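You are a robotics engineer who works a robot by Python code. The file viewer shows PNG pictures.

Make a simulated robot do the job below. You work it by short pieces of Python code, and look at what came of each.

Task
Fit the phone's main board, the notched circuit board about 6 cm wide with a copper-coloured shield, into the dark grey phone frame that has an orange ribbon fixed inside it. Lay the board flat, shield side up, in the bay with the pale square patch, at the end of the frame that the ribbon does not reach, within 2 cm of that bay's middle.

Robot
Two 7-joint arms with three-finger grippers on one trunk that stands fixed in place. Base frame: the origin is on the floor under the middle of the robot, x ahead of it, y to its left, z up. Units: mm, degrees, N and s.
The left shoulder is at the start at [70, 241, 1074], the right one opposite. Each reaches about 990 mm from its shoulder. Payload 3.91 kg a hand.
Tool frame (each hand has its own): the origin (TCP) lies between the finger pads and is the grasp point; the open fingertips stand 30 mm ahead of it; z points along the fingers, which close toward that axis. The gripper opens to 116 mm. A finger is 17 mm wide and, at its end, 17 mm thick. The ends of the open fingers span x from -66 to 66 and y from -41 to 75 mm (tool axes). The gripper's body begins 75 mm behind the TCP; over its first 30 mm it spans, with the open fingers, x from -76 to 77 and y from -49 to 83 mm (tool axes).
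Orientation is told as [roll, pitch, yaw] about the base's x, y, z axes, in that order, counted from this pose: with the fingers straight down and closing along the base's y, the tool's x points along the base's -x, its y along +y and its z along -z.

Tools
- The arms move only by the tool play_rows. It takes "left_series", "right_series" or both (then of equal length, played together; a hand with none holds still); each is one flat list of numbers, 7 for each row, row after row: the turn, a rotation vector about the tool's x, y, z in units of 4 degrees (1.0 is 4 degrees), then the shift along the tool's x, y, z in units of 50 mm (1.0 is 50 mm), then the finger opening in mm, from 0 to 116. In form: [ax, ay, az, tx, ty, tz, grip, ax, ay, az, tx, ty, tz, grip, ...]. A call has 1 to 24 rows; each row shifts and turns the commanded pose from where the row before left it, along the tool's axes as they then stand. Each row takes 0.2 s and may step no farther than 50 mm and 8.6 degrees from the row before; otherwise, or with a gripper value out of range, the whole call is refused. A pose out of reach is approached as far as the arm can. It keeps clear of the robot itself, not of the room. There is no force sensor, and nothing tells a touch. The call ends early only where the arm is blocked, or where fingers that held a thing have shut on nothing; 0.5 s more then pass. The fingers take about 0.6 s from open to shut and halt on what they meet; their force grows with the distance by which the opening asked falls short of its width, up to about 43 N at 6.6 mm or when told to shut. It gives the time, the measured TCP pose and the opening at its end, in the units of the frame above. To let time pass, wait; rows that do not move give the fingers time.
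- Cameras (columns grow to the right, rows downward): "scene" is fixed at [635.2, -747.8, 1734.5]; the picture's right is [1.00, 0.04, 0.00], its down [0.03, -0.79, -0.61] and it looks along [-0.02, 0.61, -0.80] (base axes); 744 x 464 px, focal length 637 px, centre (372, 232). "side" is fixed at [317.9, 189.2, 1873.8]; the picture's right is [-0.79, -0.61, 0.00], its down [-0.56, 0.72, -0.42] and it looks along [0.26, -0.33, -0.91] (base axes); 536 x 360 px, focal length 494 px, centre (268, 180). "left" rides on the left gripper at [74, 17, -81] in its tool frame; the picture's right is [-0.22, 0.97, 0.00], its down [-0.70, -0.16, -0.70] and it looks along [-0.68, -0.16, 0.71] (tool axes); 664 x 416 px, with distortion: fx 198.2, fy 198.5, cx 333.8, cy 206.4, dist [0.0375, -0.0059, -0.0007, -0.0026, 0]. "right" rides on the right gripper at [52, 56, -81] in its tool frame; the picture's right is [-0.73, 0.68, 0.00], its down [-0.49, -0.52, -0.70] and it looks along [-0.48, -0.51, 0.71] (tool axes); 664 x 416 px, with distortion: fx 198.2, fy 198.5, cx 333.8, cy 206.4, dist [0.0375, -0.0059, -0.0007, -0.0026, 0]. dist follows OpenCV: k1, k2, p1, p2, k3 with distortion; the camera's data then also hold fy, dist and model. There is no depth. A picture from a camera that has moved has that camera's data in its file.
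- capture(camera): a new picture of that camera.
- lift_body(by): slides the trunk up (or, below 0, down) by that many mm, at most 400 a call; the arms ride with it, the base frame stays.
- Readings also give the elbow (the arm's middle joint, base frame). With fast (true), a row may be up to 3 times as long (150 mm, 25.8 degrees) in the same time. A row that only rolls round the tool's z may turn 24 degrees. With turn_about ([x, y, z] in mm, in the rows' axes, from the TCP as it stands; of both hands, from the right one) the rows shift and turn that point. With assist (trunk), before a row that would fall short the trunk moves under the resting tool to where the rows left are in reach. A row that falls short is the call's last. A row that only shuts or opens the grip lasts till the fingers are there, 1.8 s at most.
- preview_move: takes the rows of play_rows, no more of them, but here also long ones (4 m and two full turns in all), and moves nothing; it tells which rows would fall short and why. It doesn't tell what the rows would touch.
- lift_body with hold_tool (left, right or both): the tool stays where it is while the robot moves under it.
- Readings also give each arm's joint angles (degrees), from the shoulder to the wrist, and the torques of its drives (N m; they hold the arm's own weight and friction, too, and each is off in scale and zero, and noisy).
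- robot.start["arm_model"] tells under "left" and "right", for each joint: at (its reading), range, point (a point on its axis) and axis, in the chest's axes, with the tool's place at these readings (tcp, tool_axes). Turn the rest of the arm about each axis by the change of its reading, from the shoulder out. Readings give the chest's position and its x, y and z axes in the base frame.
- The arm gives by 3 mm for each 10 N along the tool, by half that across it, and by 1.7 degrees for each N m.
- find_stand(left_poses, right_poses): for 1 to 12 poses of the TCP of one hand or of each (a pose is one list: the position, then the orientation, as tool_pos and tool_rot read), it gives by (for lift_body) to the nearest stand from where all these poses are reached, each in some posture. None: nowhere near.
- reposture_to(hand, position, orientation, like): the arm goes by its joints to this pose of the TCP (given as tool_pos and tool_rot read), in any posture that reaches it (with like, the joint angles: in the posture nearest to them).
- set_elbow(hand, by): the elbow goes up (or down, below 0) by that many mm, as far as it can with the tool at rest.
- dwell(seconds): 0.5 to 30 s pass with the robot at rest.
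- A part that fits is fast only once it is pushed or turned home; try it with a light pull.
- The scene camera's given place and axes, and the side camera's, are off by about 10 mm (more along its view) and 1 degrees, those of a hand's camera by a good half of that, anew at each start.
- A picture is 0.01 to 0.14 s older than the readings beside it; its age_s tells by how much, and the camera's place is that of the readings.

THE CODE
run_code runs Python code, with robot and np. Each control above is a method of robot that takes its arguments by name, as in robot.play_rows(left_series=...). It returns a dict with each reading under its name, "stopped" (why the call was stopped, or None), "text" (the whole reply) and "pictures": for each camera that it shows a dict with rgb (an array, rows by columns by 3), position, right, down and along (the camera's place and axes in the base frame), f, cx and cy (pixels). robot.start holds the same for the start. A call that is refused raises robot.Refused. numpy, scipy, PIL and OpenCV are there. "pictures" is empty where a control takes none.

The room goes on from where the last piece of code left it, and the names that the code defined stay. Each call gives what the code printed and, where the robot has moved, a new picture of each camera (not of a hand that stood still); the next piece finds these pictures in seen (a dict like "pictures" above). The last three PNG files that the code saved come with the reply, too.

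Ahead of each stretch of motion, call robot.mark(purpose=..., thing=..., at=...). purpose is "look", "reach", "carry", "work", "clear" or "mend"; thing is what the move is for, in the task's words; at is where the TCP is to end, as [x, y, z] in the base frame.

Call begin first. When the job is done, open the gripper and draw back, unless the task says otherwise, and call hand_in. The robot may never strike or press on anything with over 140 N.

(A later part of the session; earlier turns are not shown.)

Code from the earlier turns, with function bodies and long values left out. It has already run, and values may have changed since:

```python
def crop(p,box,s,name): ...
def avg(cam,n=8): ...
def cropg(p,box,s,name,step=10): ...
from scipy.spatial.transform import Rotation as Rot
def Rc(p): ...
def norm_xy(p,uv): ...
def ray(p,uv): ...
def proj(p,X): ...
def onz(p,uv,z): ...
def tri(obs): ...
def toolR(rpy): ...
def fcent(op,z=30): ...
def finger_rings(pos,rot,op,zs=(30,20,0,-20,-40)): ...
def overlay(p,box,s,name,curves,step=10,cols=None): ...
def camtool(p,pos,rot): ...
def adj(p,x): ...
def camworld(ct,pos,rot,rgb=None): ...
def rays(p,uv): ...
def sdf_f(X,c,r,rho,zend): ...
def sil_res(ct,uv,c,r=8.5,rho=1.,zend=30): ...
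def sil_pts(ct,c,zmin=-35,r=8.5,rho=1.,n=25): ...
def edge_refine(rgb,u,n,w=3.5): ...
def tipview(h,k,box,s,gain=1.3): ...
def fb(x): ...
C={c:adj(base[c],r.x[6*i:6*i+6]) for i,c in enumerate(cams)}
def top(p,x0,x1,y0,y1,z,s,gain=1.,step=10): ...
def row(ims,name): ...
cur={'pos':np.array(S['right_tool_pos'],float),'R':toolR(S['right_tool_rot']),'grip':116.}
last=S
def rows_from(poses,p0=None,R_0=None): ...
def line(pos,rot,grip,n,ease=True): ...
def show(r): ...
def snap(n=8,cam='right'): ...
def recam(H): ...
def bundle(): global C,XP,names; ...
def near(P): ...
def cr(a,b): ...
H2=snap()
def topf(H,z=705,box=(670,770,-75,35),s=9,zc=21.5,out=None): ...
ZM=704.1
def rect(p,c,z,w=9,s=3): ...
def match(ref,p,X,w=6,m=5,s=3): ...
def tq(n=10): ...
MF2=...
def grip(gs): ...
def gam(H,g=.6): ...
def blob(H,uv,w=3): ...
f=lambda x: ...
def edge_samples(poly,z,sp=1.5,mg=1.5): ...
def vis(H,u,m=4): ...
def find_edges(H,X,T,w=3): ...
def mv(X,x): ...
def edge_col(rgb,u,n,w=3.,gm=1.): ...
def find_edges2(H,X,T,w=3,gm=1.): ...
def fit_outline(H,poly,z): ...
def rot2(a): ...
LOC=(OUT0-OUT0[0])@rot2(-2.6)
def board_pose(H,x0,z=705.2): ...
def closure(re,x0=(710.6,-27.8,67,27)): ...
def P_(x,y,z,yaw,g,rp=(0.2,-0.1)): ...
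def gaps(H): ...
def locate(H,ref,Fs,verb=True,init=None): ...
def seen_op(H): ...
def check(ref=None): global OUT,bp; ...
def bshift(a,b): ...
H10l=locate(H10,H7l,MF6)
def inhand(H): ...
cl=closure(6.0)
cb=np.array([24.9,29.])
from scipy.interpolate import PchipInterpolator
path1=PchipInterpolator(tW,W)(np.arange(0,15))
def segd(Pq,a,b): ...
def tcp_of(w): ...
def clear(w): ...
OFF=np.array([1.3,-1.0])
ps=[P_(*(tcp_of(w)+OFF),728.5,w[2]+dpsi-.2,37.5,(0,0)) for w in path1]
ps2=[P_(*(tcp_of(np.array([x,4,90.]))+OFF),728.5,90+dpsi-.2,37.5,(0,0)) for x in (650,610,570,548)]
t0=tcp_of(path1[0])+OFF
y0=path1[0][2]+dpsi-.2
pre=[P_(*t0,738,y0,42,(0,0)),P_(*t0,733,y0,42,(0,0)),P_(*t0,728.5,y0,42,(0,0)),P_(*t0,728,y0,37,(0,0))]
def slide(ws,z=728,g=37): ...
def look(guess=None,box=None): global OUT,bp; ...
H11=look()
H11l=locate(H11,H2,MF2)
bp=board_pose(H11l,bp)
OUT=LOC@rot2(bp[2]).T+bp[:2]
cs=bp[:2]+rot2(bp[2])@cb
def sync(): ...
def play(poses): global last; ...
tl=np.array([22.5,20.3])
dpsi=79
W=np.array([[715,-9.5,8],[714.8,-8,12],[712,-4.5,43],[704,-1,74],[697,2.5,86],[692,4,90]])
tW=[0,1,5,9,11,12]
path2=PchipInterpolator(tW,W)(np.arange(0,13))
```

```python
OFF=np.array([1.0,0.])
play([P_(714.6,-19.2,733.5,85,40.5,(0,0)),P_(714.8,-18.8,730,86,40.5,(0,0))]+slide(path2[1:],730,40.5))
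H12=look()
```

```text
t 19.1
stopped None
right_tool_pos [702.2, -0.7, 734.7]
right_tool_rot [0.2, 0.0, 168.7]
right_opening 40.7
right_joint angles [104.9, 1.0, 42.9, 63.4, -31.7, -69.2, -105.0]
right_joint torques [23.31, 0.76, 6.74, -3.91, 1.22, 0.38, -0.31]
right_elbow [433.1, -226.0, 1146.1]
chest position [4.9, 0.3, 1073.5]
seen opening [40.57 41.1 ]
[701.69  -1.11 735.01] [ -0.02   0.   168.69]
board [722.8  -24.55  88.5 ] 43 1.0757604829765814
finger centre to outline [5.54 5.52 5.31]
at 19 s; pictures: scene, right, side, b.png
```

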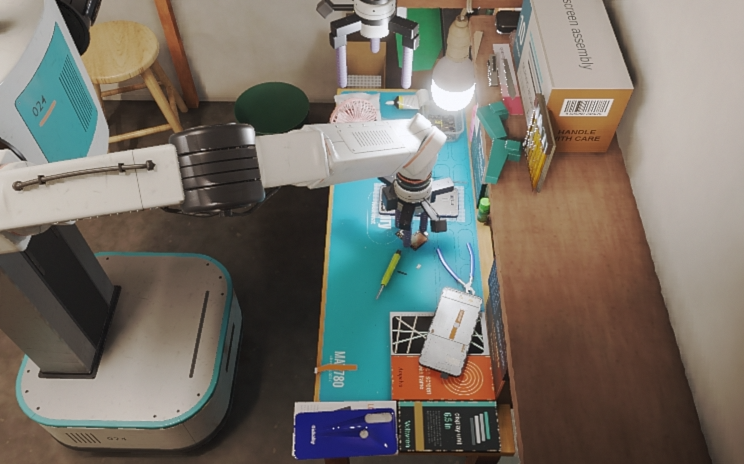

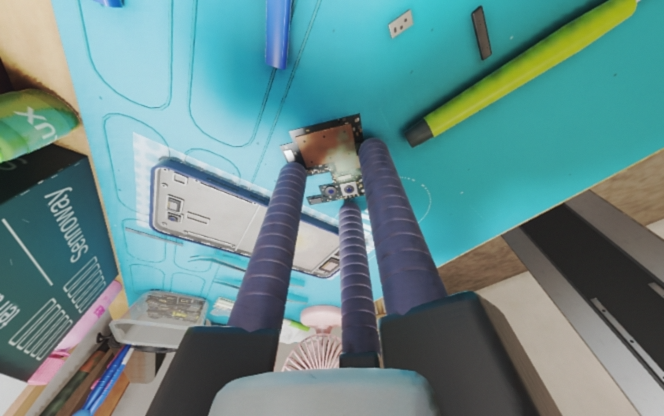

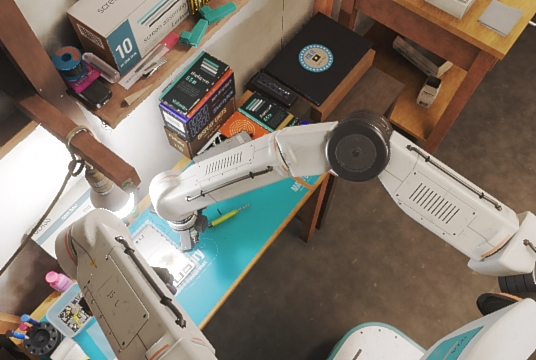

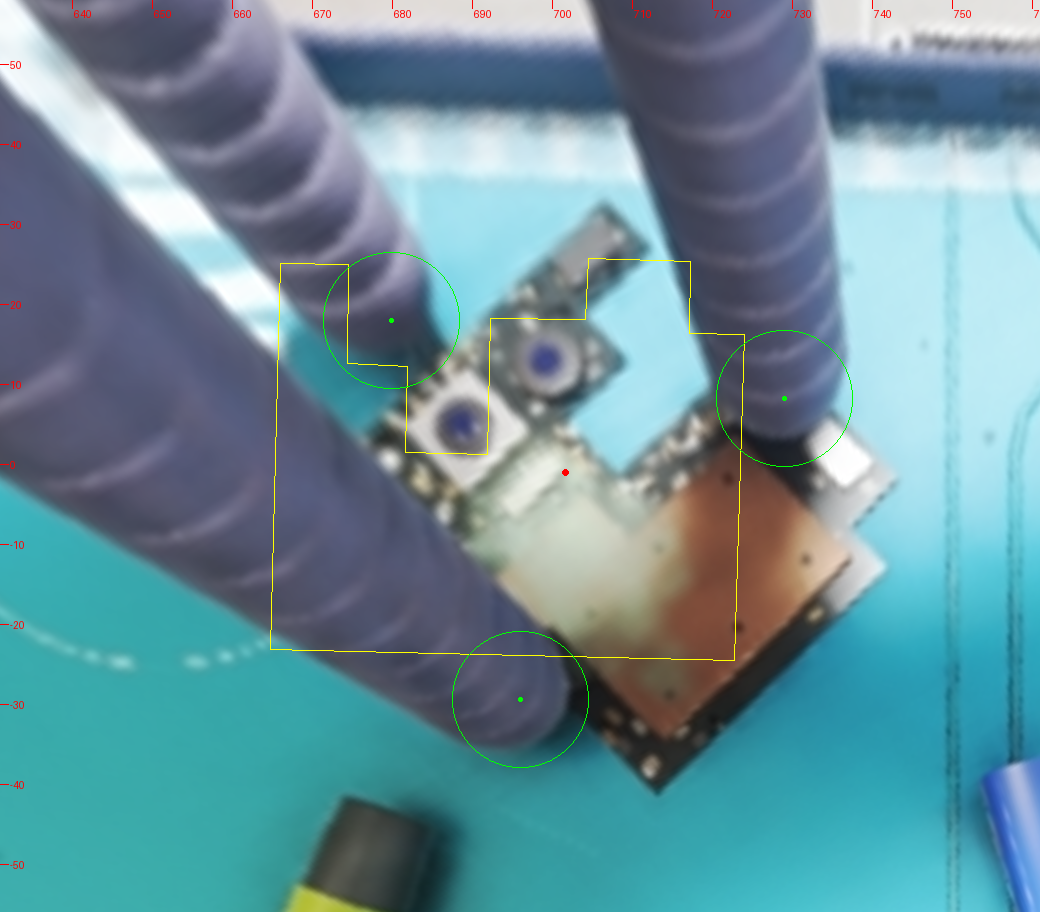

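```python
MFa=[np.array([x,y,ZM]) for x,y in [(661,0),(640,-23),(625,-15),(786.8,11),(761.6,9.4),(808.6,12.5),(778,26.9),(787,-57),(804,-57),(825,12),(614.4,-33.6),(702.5,-69),(741.3,-62.5)]]+[np.array([718.6,-78,705.3]),np.array([693,-95.3,705.6]),np.array([678,-90,705.6])]
H12l=locate(H12,H2,MFa); bp=board_pose(H12l,[713,-41,45]); OUT=LOC@rot2(bp[2]).T+bp[:2]; gaps(H12l)
def rel(H):
    Fc=(fcent(H['op'],21.5)@toolR(H['tr']).T+H['tp'])[:,:2]; print('fingers in board frame',((Fc-bp[:2])@rot2(bp[2])).tolist(),'tcp',rot2(-bp[2])@(H['tp'][:2]-bp[:2]),'dpsi',H['tr'][2]-bp[2],'centre',bp[:2]+rot2(bp[2])@cb)
rel(H12l)
topf(H12l,705.2,(640,780,-80,55),7,out=OUT).save('b.png'); cropg(gam(H12,.8),(250,90,440,240),7,'a.png')
```

```text
seen pose [701.51  -2.06 736.69  -0.46   0.39 168.44] 8 rms 0.32 tips above mat [2.36 2.54 2.88]
board [713.06 -41.49  44.97] 127 0.4848029288447394
finger centre to outline [4.16 6.84 3.45]
fingers in board frame [[-4.209604176867658, 20.075627108598095], [18.15886856695057, 64.89099020624634], [45.78355580041012, 23.11111061790559]] tcp [19.69 36.05] dpsi 123.47251618159183 centre [710.18  -3.37]
at 19 s; pictures: b.png, a.png
```

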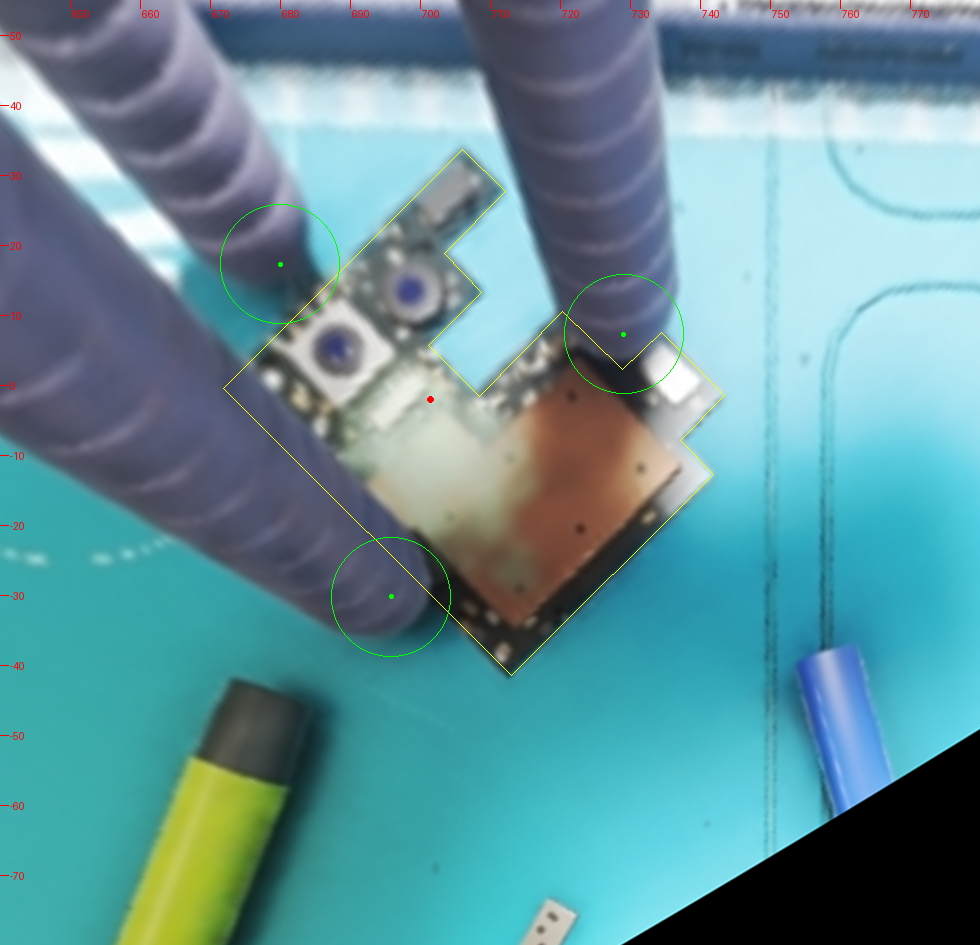

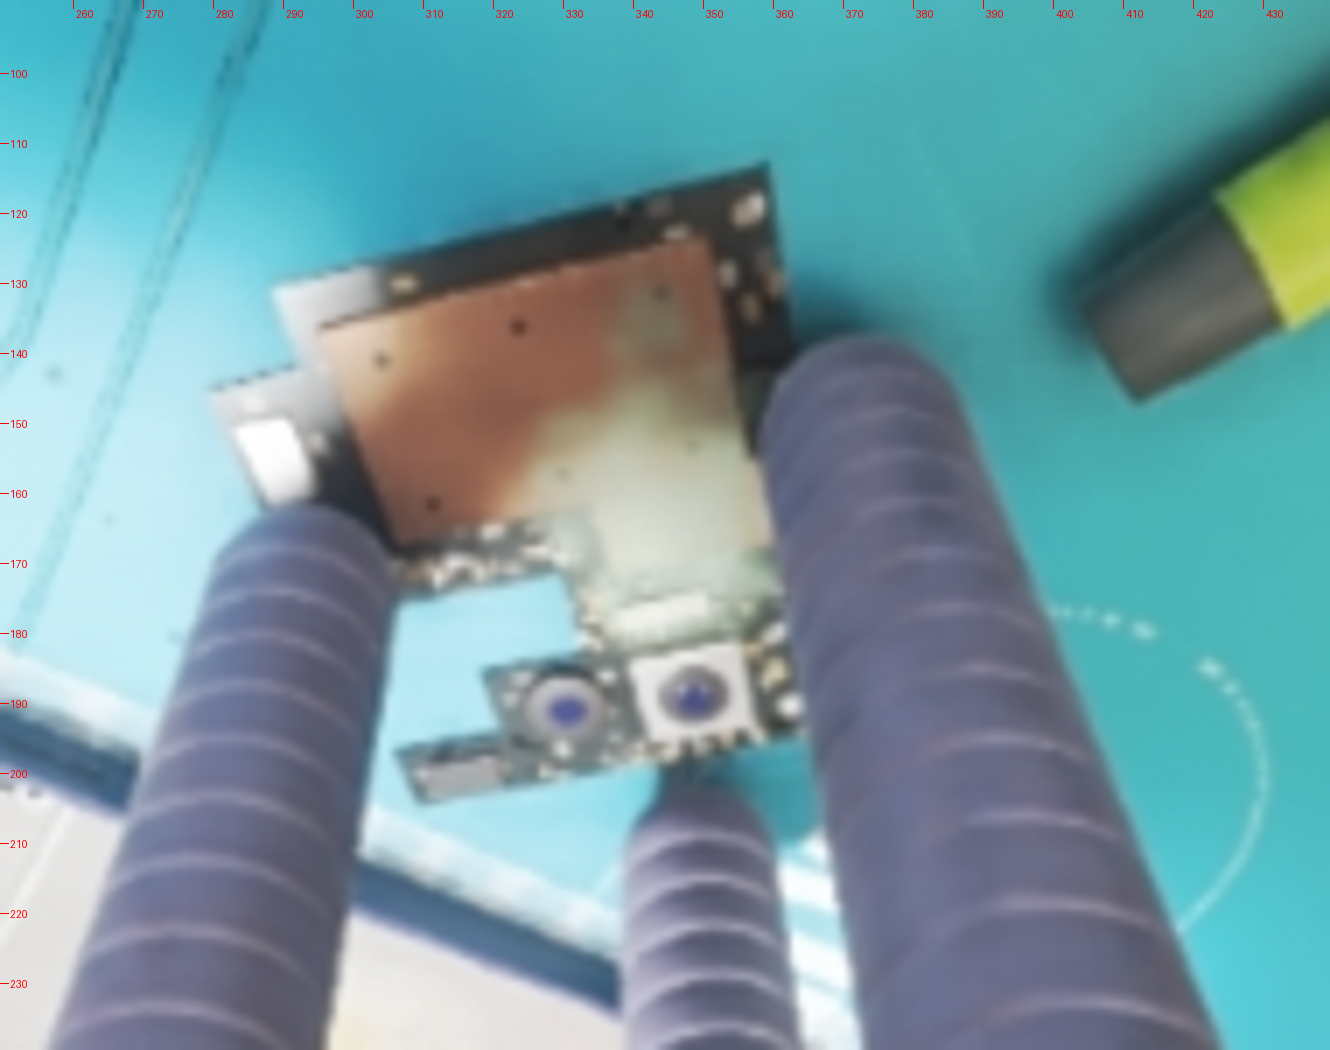

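```python
Qp=np.array([41.4,43.7]); tl=np.array([12.4,27.5]); dpsi=59.2
Q0=bp[:2]+rot2(bp[2])@Qp; print(Q0)
def w_of(q,th): return np.r_[np.array(q)+rot2(th)@(cb-Qp),th]
def clear(w,rr=33.2):
    poly=(LOC-cb)@rot2(w[2]).T+w[:2]; B=edge_samples(poly,0,1,0)[0][:,:2]
    Fq=tcp_of(w)+rr*np.array([[np.cos(a),np.sin(a)] for a in np.radians(w[2]+dpsi+np.array([90,210,330]))])
    o=[((678.5,-47),(649,-124),6.5),((759,-42),(766,-70),5)]
    return [round(min(segd(B,a,b)-r,segd(Fq,a,b)-r-8.5),1) for a,b,r in o]+[round(37-B[:,1].max(),1)]
dx=[0,3,7,12,18,25,33,42,52,62,70]; th=[45,47.5,52,57.5,63.5,70,76.5,82.5,87,89.5,90]
path3=[w_of(Q0+[-d,min(d/25,1.5)],t) for d,t in zip(dx,th)]
for w in path3: print(w,tcp_of(w),np.array(clear(w)))
OFF=np.array([0.3,2.3])
start=tcp_of(w_of(Q0+[3,0],45))+OFF
robot.mark(purpose='mend',thing='main board',at=[float(start[0]),float(start[1]),735])
p0=cur['pos'][:2]; s=[0,.06,.18,.31,.44,.57,.70,.83,.94,1]; zs=[738,743,744,744,744,744,744,743,741,739]
play([P_(*(p0+(start-p0)*t),z,168.8+(104-168.8)*t,g,(0,0)) for t,z,g in zip(s,zs,[45]+[49.5]*9)])
H13=snap(); H13['op']=seen_op(H13); H13l=locate(H13,H2,MF2); bp=board_pose(H13l,bp); OUT=LOC@rot2(bp[2]).T+bp[:2]; gaps(H13l); rel(H13l)
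topf(H13l,705.2,(640,780,-80,55),7,out=OUT).save('b.png'); print(cur['pos'])
```

```text
[711.46  18.69]
[710.19  -3.37  45.  ] [702.41 -13.27] [11.9 20.3  3.4]
[708.16  -3.29  47.5 ] [700.82 -13.52] [10.8 21.   3.5]
[705.89  -3.08  52.  ] [699.38 -13.86] [ 8.4 21.   3.9]
[703.    -2.64  57.5 ] [697.55 -13.99] [ 6.  21.6  4.5]
[699.26  -1.92  63.5 ] [695.02 -13.77] [ 4.1 23.3  5.2]
[694.63  -0.84  70.  ] [691.77 -13.1 ] [ 2.9 26.5  6.1]
[688.91   0.53  76.5 ] [687.45 -11.97] [ 3.2 31.5  7.1]
[681.89   1.91  82.5 ] [681.74 -10.68] [ 5.1 38.2  8.3]
[673.28   2.94  87.  ] [674.12  -9.62] [ 9.9 46.4  9.4]
[664.02   3.56  89.5 ] [665.41  -8.95] [16.8 55.   8.7]
[656.16   3.69  90.  ] [657.66  -8.81] [19.3 62.1  8.4]
t 21.5
stopped None
right_tool_pos [704.1, -11.5, 740.0]
right_tool_rot [0.3, -0.4, 103.9]
right_opening 49.7
right_joint angles [110.3, -4.1, 30.5, 63.9, -16.7, -63.3, -50.1]
right_joint torques [28.48, 3.09, 4.61, -8.38, 0.53, 0.09, -0.37]
right_elbow [426.2, -194.3, 1174.5]
chest position [5.4, 0.7, 1073.9]
seen opening [49.37 49.97]
seen pose [704.48 -12.94 742.54   0.17  -0.16 104.32] 6 rms 0.06 tips above mat [8.54 8.48 8.32]
board [712.41 -41.28  44.78] 94 0.2607294877699098
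finger centre to outline [14.33  7.25  7.5 ]
fingers in board frame [[-14.425554121207005, 42.679052963272404], [43.31055744178795, 42.21849666180696], [14.043427835062017, -7.551827480081224]] tcp [14.33 25.7 ] dpsi 59.54260784666835 centre [709.65  -3.16]
[705.71 -10.97 739.  ]
at 21 s; pictures: scene, right, side, b.png
```

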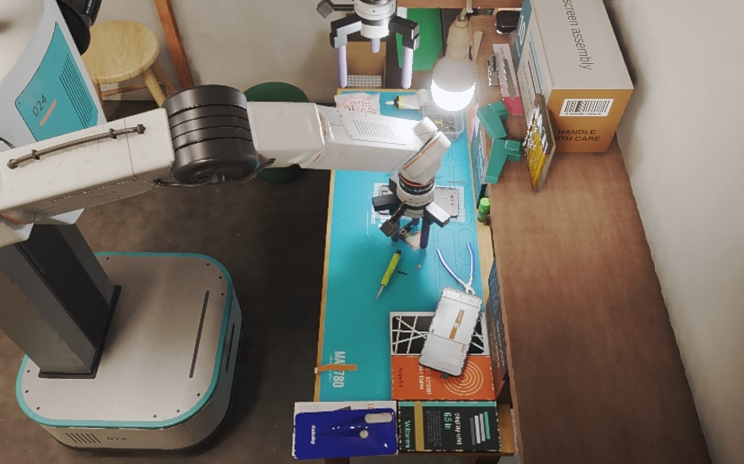

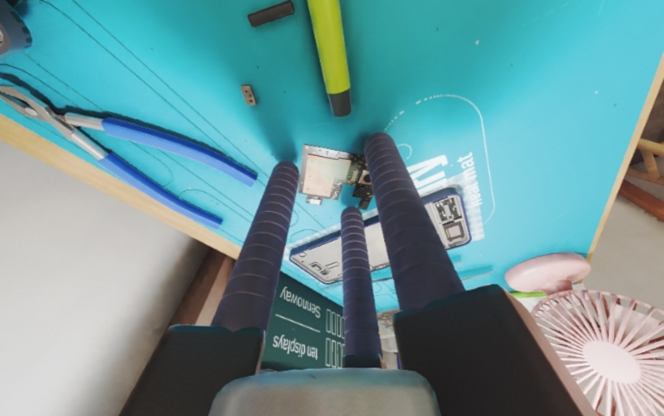

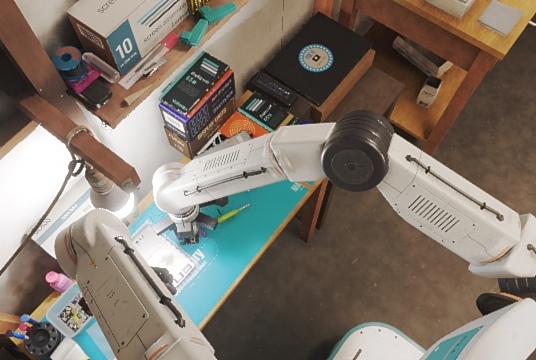

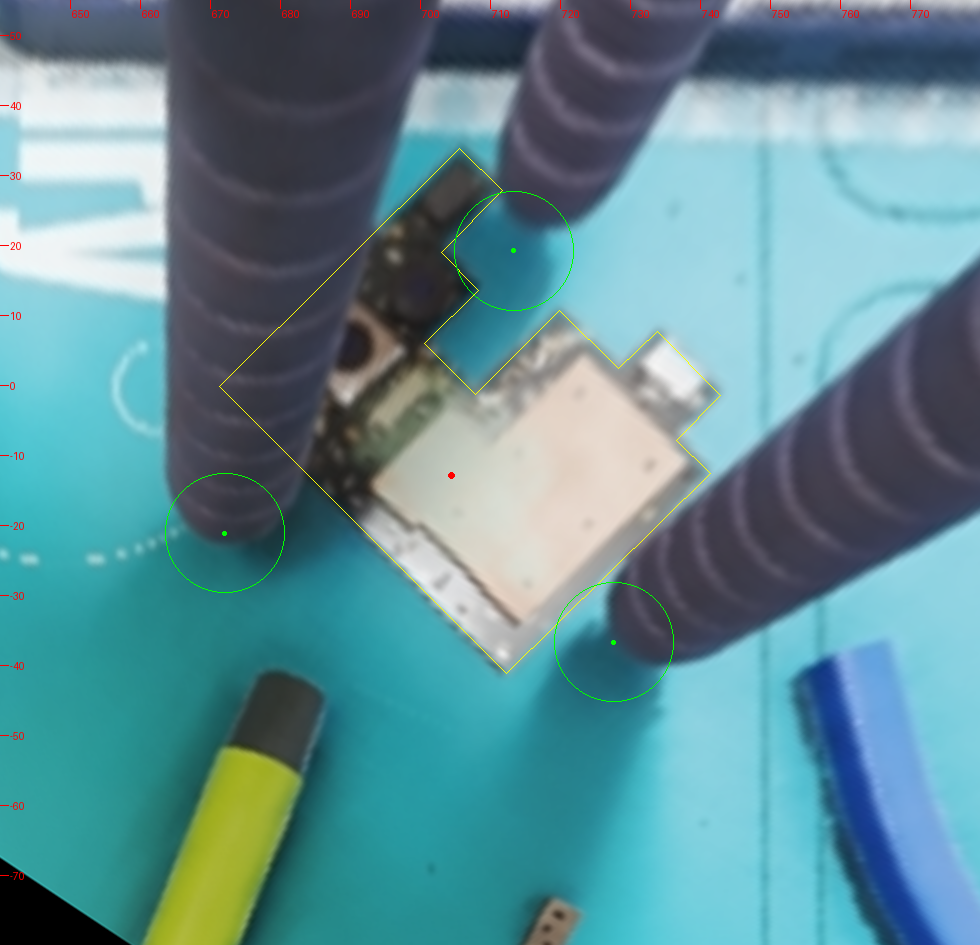

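```python
OFF=np.array([0.6,2.0])
dx=[0,3,7,12,18,25,33,42,52,62,70,75]; th=[45,47.5,52,57.5,63.5,70,76.5,82.5,87,89.5,90,90]
path3=[w_of(Q0+[-d,min(d/9,3)],t) for d,t in zip(dx,th)]
robot.mark(purpose='mend',thing='main board',at=[549,-7,735])
play([P_(705.7,-11,734,104,49.5,(0,0)),P_(705.2,-11.1,730,104,49.5,(0,0))]+slide(path3,729.8,49.5))
H14=look(); rel(H14)
```

```text
t 24.6
stopped None
right_tool_pos [655.7, -6.5, 735.6]
right_tool_rot [-0.7, 0.3, 148.8]
right_opening 50.6
right_joint angles [112.5, 1.3, 37.0, 77.4, -31.4, -58.3, -84.2]
right_joint torques [20.52, 1.01, 5.45, -2.12, 1.35, -0.63, -0.36]
right_elbow [423.7, -229.4, 1192.1]
chest position [4.9, 0.5, 1074.0]
seen opening [50.19 50.5 ]
[655.23  -7.31 736.37] [ -0.77   0.41 148.69]
board [678.33 -22.53  82.9 ] 70 1.0359020866605806
finger centre to outline [18.17  4.07  8.89]
fingers in board frame [[-18.25438472766387, 38.3497551301505], [39.76791944954097, 44.24015625316578], [15.852521524476836, -8.95180494969996]] tcp [12.26 24.8 ] dpsi 65.79105463145017 centre [652.63   5.76]
at 25 s; pictures: scene, right, side, b.png
```

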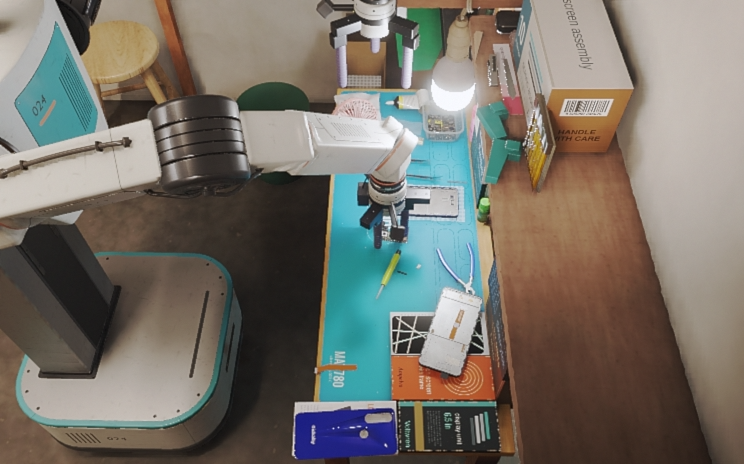

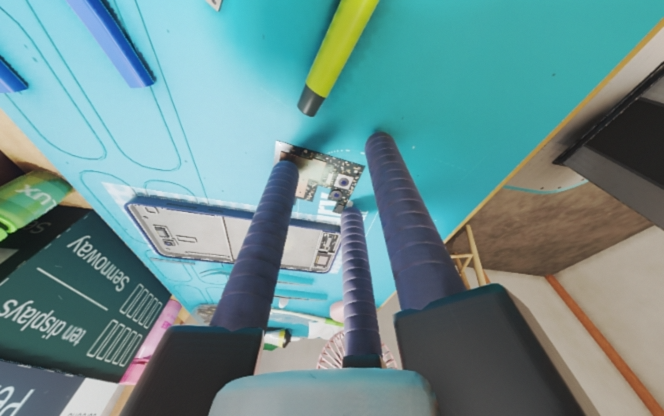

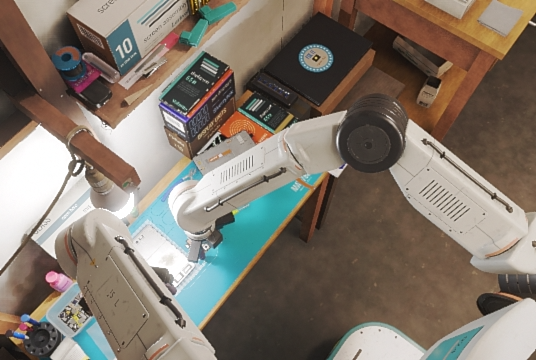

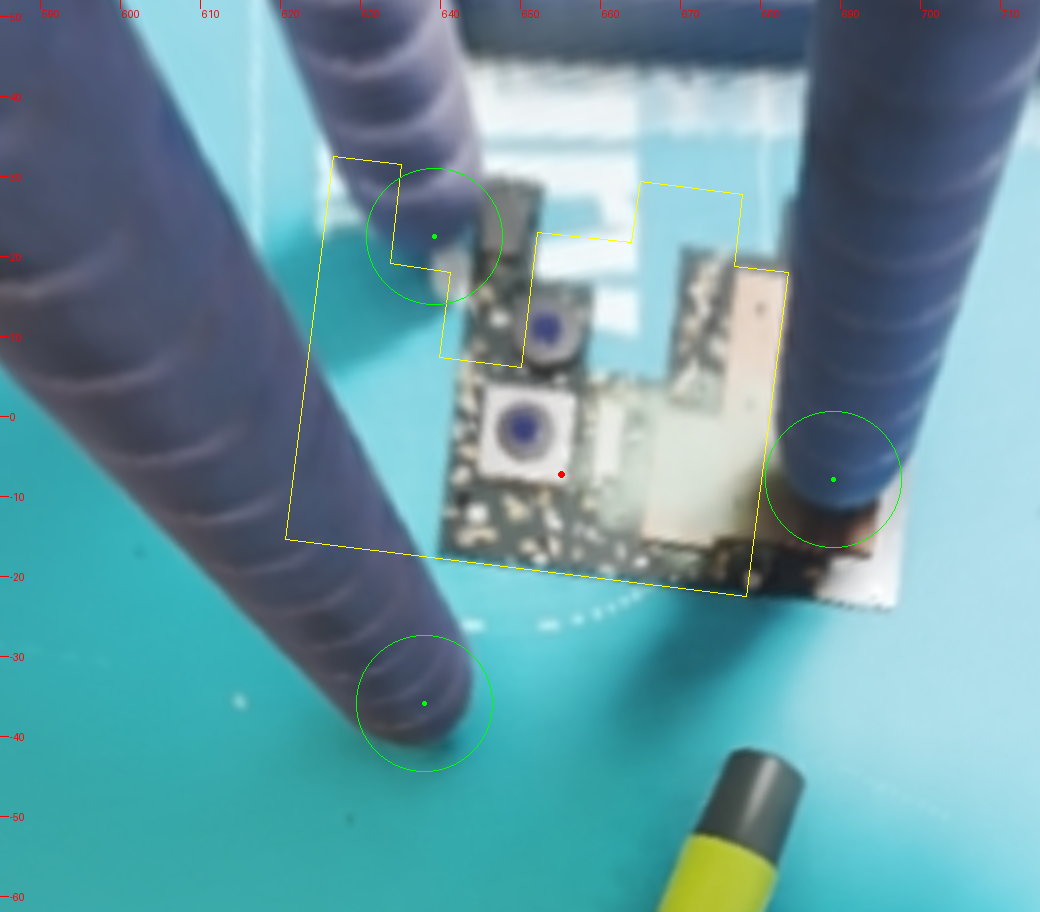

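```python
H14l=locate(H14,H2,MFa+MF2); bp=board_pose(H14l,[697,-23.5,83]); rel(H14l)
def PT(x,y,z,yaw,g,tilt=0.): return (np.array([x,y,z],float),Rot.from_euler('y',tilt,degrees=True).as_matrix()@toolR([0,0,yaw]),g)
tl=np.array([20.,-14.4]); dpsi=60
OFF=np.array([-0.3,1.8])
st=bp[:2]+rot2(bp[2])@(tl+[0,-4])+OFF; print(st)
p0=cur['pos'][:2].copy()
robot.mark(purpose='mend',thing='main board',at=[float(st[0]),float(st[1]),735])
play([PT(*(p0+(st-p0)*t),z,149+(bp[2]+60-149)*t,g,-3*t) for t,z,g in zip([0,.08,.3,.6,.88,1,1],[740,746,748,748,746,742,738],[49.5,45,33,22,17.5,17.5,17.5])])
H15=snap(); H15['op']=seen_op(H15); H15l=locate(H15,H2,MFa+MF2); bp=board_pose(H15l,bp); OUT=LOC@rot2(bp[2]).T+bp[:2]; gaps(H15l); rel(H15l)
topf(H15l,705.2,(620,760,-70,55),7,out=OUT).save('b.png'); print(cur['pos'])
```

```text
seen pose [656.33  -6.03 736.42  -1.38   0.33 148.43] 9 rms 0.25 tips above mat [1.52 2.57 2.91]
board [698.21 -22.7   83.49] 111 0.3907464477397421
fingers in board frame [[-18.273988946301444, 57.418338362160014], [39.821390910938206, 62.45104092864828], [15.116800841586612, 9.620398498634955]] tcp [11.8  43.49] dpsi 64.93833579267728 centre [672.22   5.33]
[718.46  -3.11]
t 26.4
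stopped None
right_tool_pos [718.5, -2.4, 738.3]
right_tool_rot [-1.8, 2.1, 143.3]
right_opening 17.2
right_joint angles [107.1, -1.4, 37.8, 62.6, -28.3, -64.4, -83.5]
right_joint torques [28.92, 3.13, 6.1, -7.34, 0.35, 0.11, -0.33]
right_elbow [432.5, -214.8, 1157.9]
chest position [5.5, 0.6, 1073.9]
seen opening [16.79 17.46]
seen pose [717.98  -3.78 740.77  -1.88   2.2  143.35] 15 rms 0.12 tips above mat [6.14 6.42 7.55]
board [697.13 -23.16  83.08] 122 0.2816851563509104
finger centre to outline [10.96 10.69 36.39]
fingers in board frame [[7.129977862649742, -10.990763906069532], [36.680780195192106, -10.827879028444253], [22.034600441725956, -36.47060820949782]] tcp [ 21.75 -18.36] dpsi 60.26658789053228 centre [671.35   5.05]
[718.46  -3.11 738.  ]
at 26 s; pictures: scene, right, side, b.png
```

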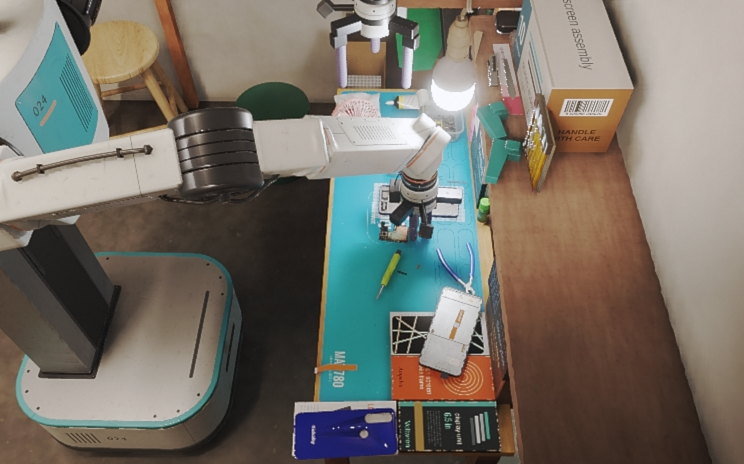

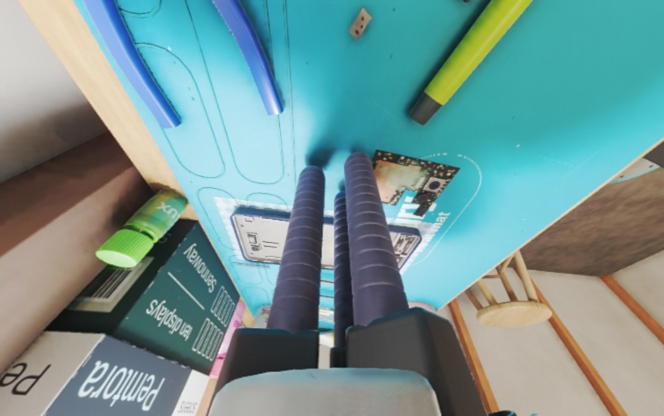

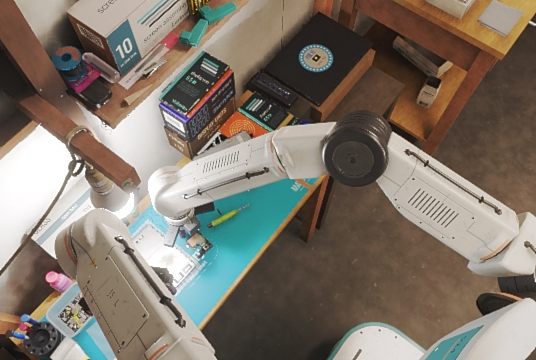

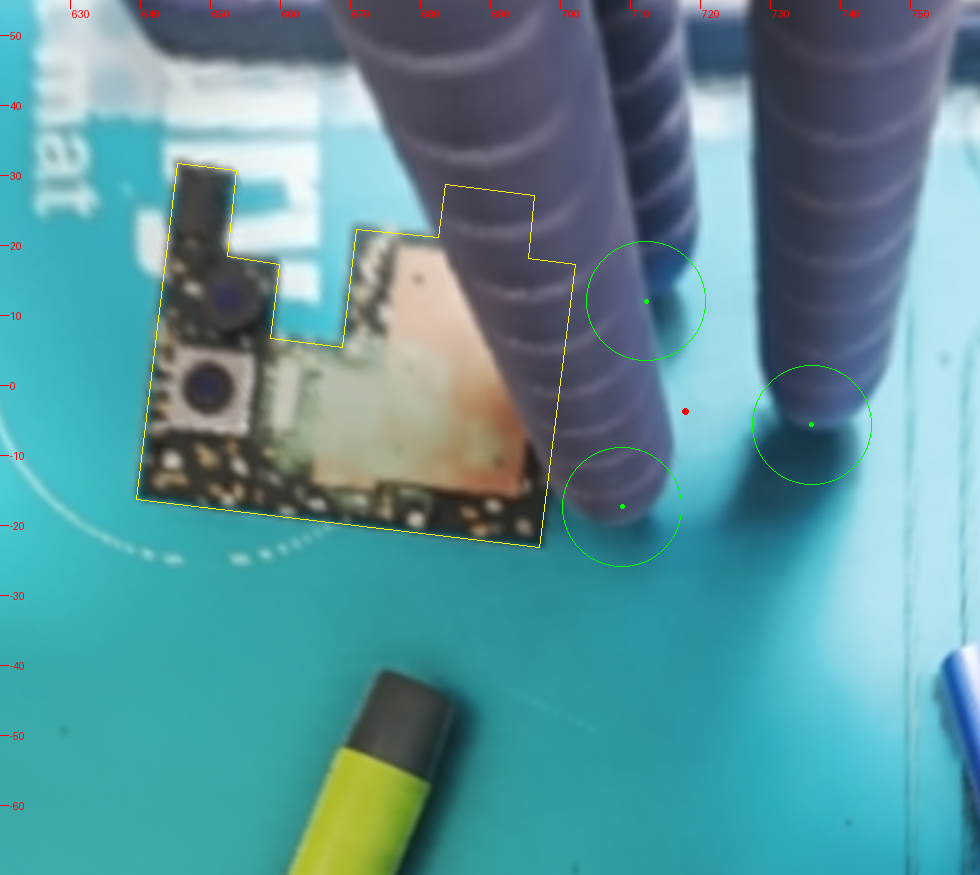

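```python
robot.mark(purpose='mend',thing='main board',at=[591,-3,735])
xs=[717,715,712,708,703,697,691,685,679,673,667,661,656,653]
ps=[]
for i,x in enumerate(xs):
    t=np.clip((712-x)/45,0,1); ps.append(PT(x,-4.2+2.2*(1-(1-t)**2),733 if i==0 else 728.8,143.2+6.8*t,17.5,-3))
play(ps)
def look2(guess,box,ref=None,Fs=None):
    global bp,OUT
    H=snap(); H['op']=seen_op(H); print(H['tp'],H['tr'])
    if ref is not None: H=locate(H,ref,Fs)
    bp=board_pose(H,guess); OUT=LOC@rot2(bp[2]).T+bp[:2]; gaps(H); rel(H)
    topf(H,705.2,box,7,out=OUT).save('b.png'); return H
H16=look2([641,-23,90],(520,700,-70,55))
```

```text
t 29.7
stopped None
right_tool_pos [656.4, -3.4, 735.5]
right_tool_rot [-1.8, 2.7, 149.6]
right_opening 16.7
right_joint angles [113.8, 0.7, 36.1, 79.5, -34.5, -54.7, -83.5]
right_joint torques [18.89, 1.26, 5.13, 0.29, 1.58, -0.41, -0.27]
right_elbow [418.2, -228.5, 1198.8]
chest position [5.0, 0.5, 1073.8]
seen opening [16.51 17.03]
[655.59  -2.94 736.86] [ -2.13   2.65 149.73]
board [636.78 -22.6   88.76] 61 0.906099616018691
finger centre to outline [11.45 10.81 36.41]
fingers in board frame [[5.5130050838873705, -11.465890527958786], [34.756800738171826, -10.935718029906285], [20.579946445839543, -36.484325181012615]] tcp [ 20.07 -18.37] dpsi 60.97422211164297 centre [608.33   2.92]
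at 30 s; pictures: scene, right, side, b.png
```

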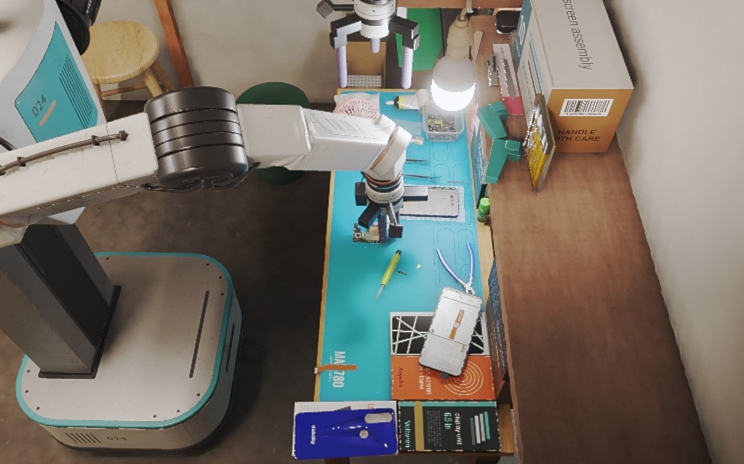

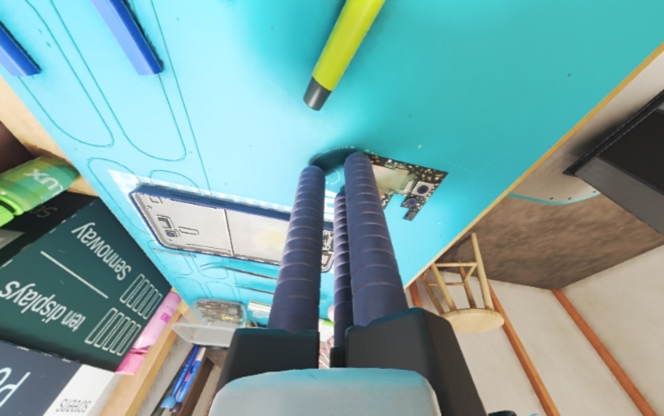

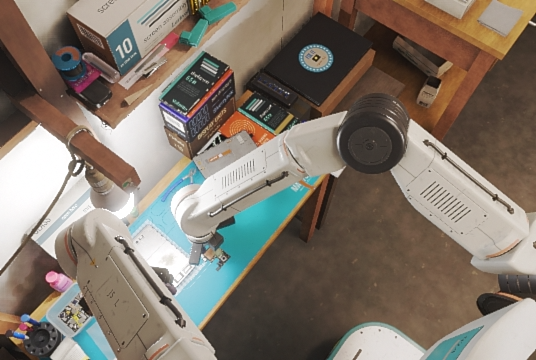

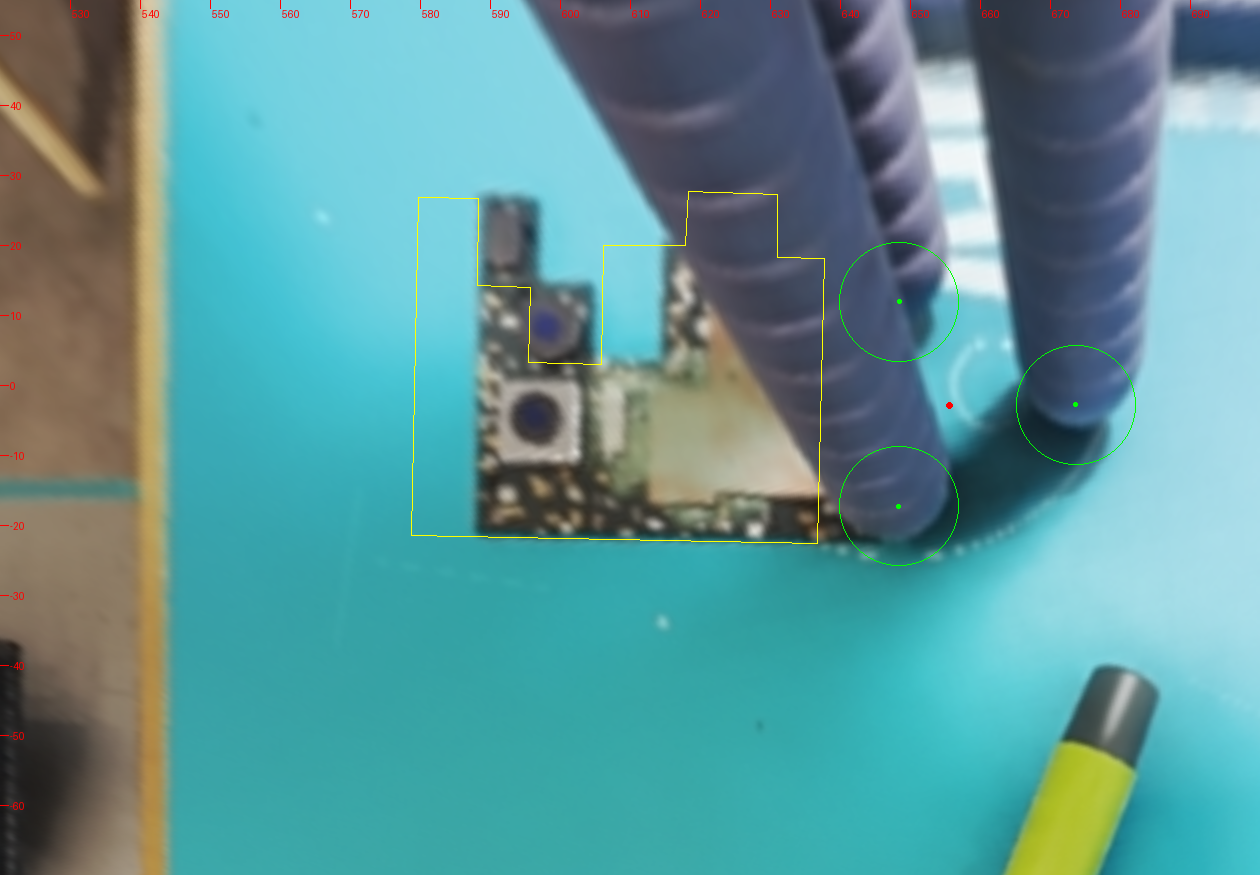

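```python
MFb=[np.array([x,y,ZM]) for x,y in [(614.5,-34),(629,-49),(566,24),(556,38),(702.5,-69),(741.3,-62.5),(761.6,9.4),(786.8,11),(778,26.9),(808.6,12.5),(736,25),(665,-22),(790,28)]]
H16l=locate(H16,H15l,MFb); bp=board_pose(H16l,[646,-22.6,89]); OUT=LOC@rot2(bp[2]).T+bp[:2]; gaps(H16l); rel(H16l)
def edge_x(H,x0,z,ys,w=2.5):
    X=np.array([[x0,y,z] for y in ys],float); T=np.tile([0,1.,0],(len(X),1)); e,n,ok=find_edges(H,X,T,w) if 'op' in H else find_edges(dict(H,op=116),X,T,w)
    return np.array([onz(H,u,z) for u in e[ok]])
for H,nm,ys,xe,xm in ((H16l,'H16',range(-60,60,10),538.5,543.5),(H14l,'H14',range(-60,60,10),538.5,543.5),(C['right'],'start',range(-240,-185,5),533.7,542)):
    for z in (704.1,701.1): print(nm,H['position'],z,'table',edge_x(H,xe,704.1,ys)[:,0].mean() if z>704 else np.mean([onz(H,proj(H,q)[0],z)[0] for q in edge_x(H,xe,704.1,ys)]))
    print(' mat',edge_x(H,xm,704.1,ys)[:,0].mean())
cropg(gam(H16,.8),(290,120,480,250),7,'a.png')
cropg(C['right'],(440,20,520,90),12,'c.png')
```

```text
seen pose [656.22  -3.85 737.95  -1.77   3.01 149.68] 7 rms 0.07 tips above mat [3.38 3.4  4.93]
board [645.79 -23.28  88.6 ] 109 0.23017405735003607
finger centre to outline [ 3.1   2.42 28.04]
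fingers in board frame [[4.926311389003072, -3.1212528995310387], [34.170386268740415, -2.543838981814031], [20.046743681733442, -28.11175706117283]] tcp [19.68 -9.95] dpsi 61.08386885562261 centre [617.41   2.32]
H16 [670.74 -80.15 820.23] 704.1 table 538.3334712821767
H16 [670.74 -80.15 820.23] 701.1 table 534.885486376836
 mat 542.3846984853786
H14 [672.69 -84.16 816.62] 704.1 table 540.0657067243483
H14 [672.69 -84.16 816.62] 701.1 table 536.4999339056383
 mat 543.8559717025425
start [ 411.76 -293.24  961.03] 704.1 table 534.1312447141564
start [ 411.76 -293.24  961.03] 701.1 table 535.5653466363682
 mat 542.977793922328
at 30 s; pictures: a.png, c.png
```

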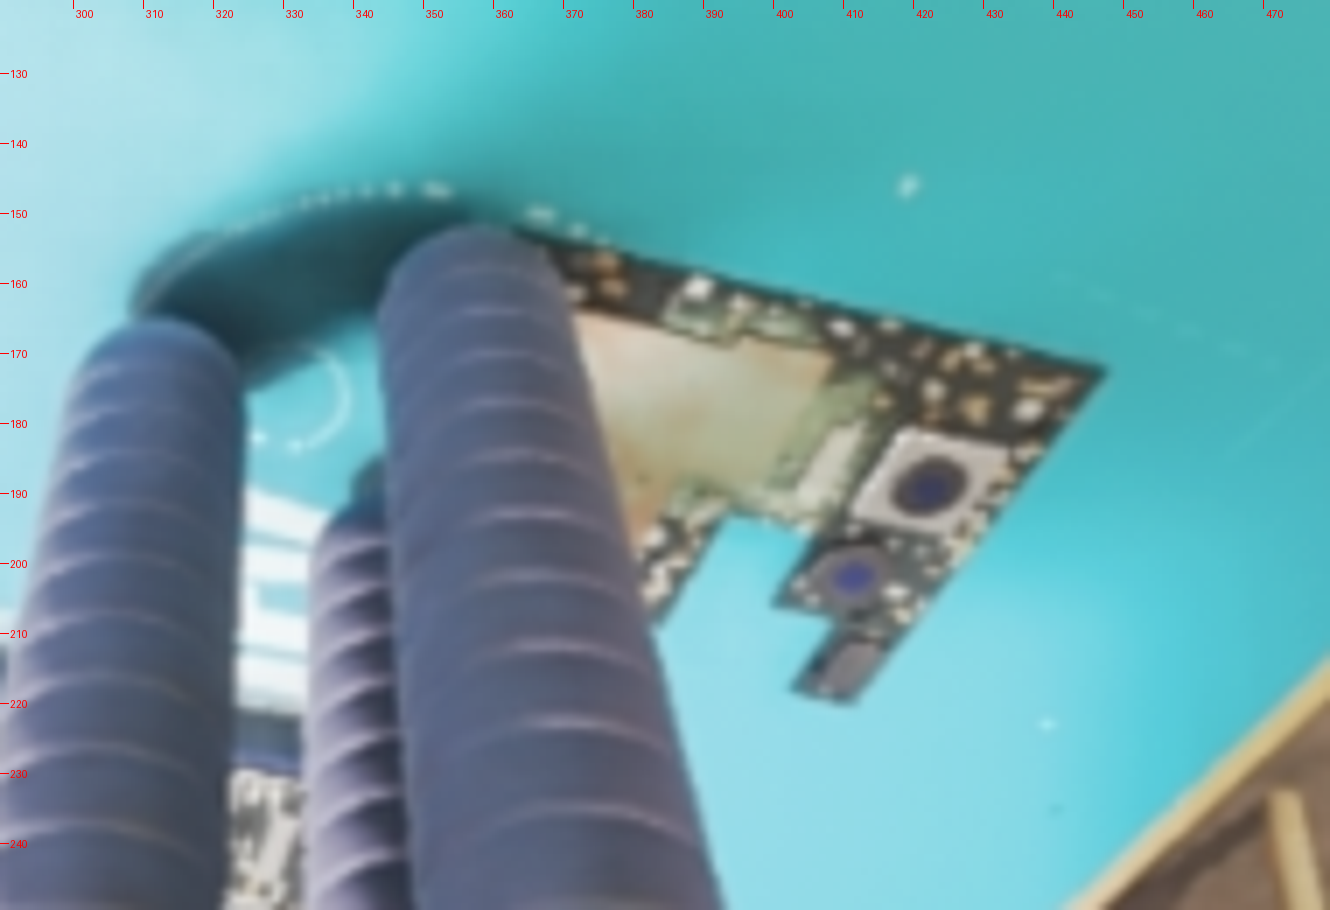

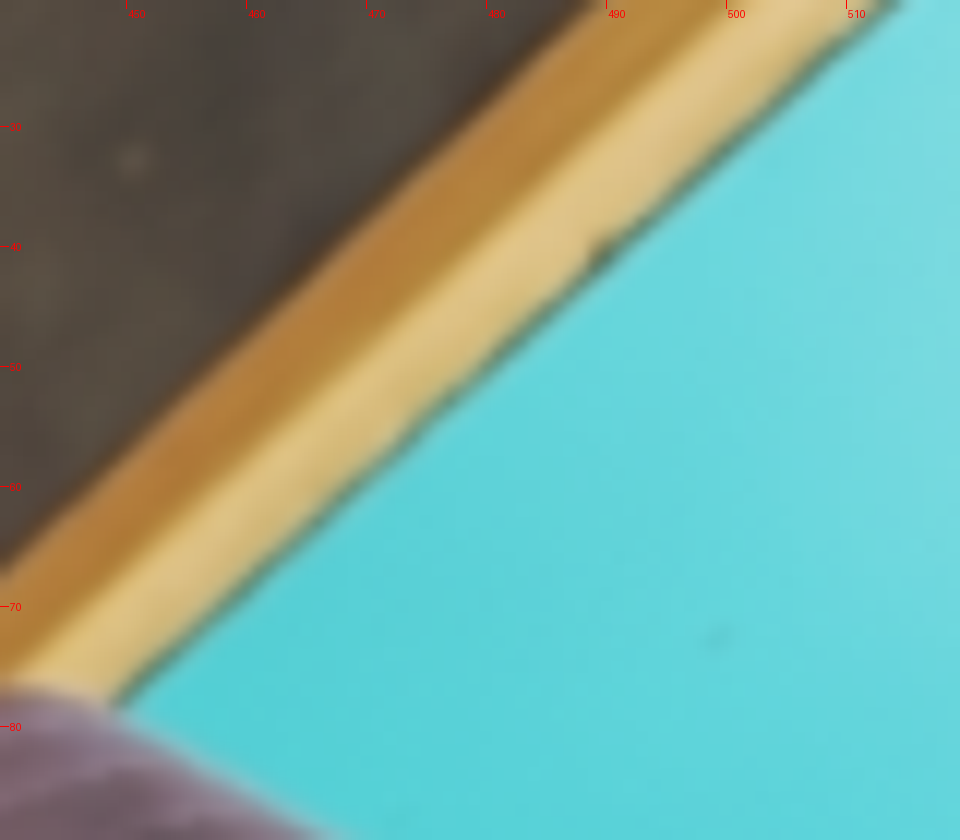

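```python
ps=[PT(657,-2,734,150,17.5,-3),PT(662,-2,734,150,17.5,-3),PT(662,-2,729,150,17.5,-3)]+[PT(x,-2,729,150,17.5,-3) for x in (659,654,648,642,636,630,624,619,616)]
play(ps)
H17=look2([606,-23,89.5],(500,680,-70,55))
```

```text
t 32.4
stopped None
right_tool_pos [618.3, -3.2, 734.4]
right_tool_rot [-1.9, 2.6, 150.2]
right_opening 16.7
right_joint angles [117.4, 1.1, 35.4, 87.9, -37.6, -50.3, -80.0]
right_joint torques [18.49, 2.04, 4.83, -1.15, 1.29, -0.58, -0.36]
right_elbow [411.9, -231.1, 1219.4]
chest position [5.6, 0.7, 1073.7]
seen opening [16.49 17.26]
[618.3   -2.88 737.13] [ -2.1    2.54 150.13]
board [607.02 -22.62  89.23] 111 0.2727695111082661
finger centre to outline [ 4.01  3.4  29.06]
fingers in board frame [[5.3081278744923255, -4.0255429207969256], [34.63785426139155, -3.5332591799470388], [20.384948924842732, -29.140326359163552]] tcp [ 19.89 -11.02] dpsi 60.899667596175675 centre [578.35   2.67]
at 32 s; pictures: scene, right, side, b.png
```

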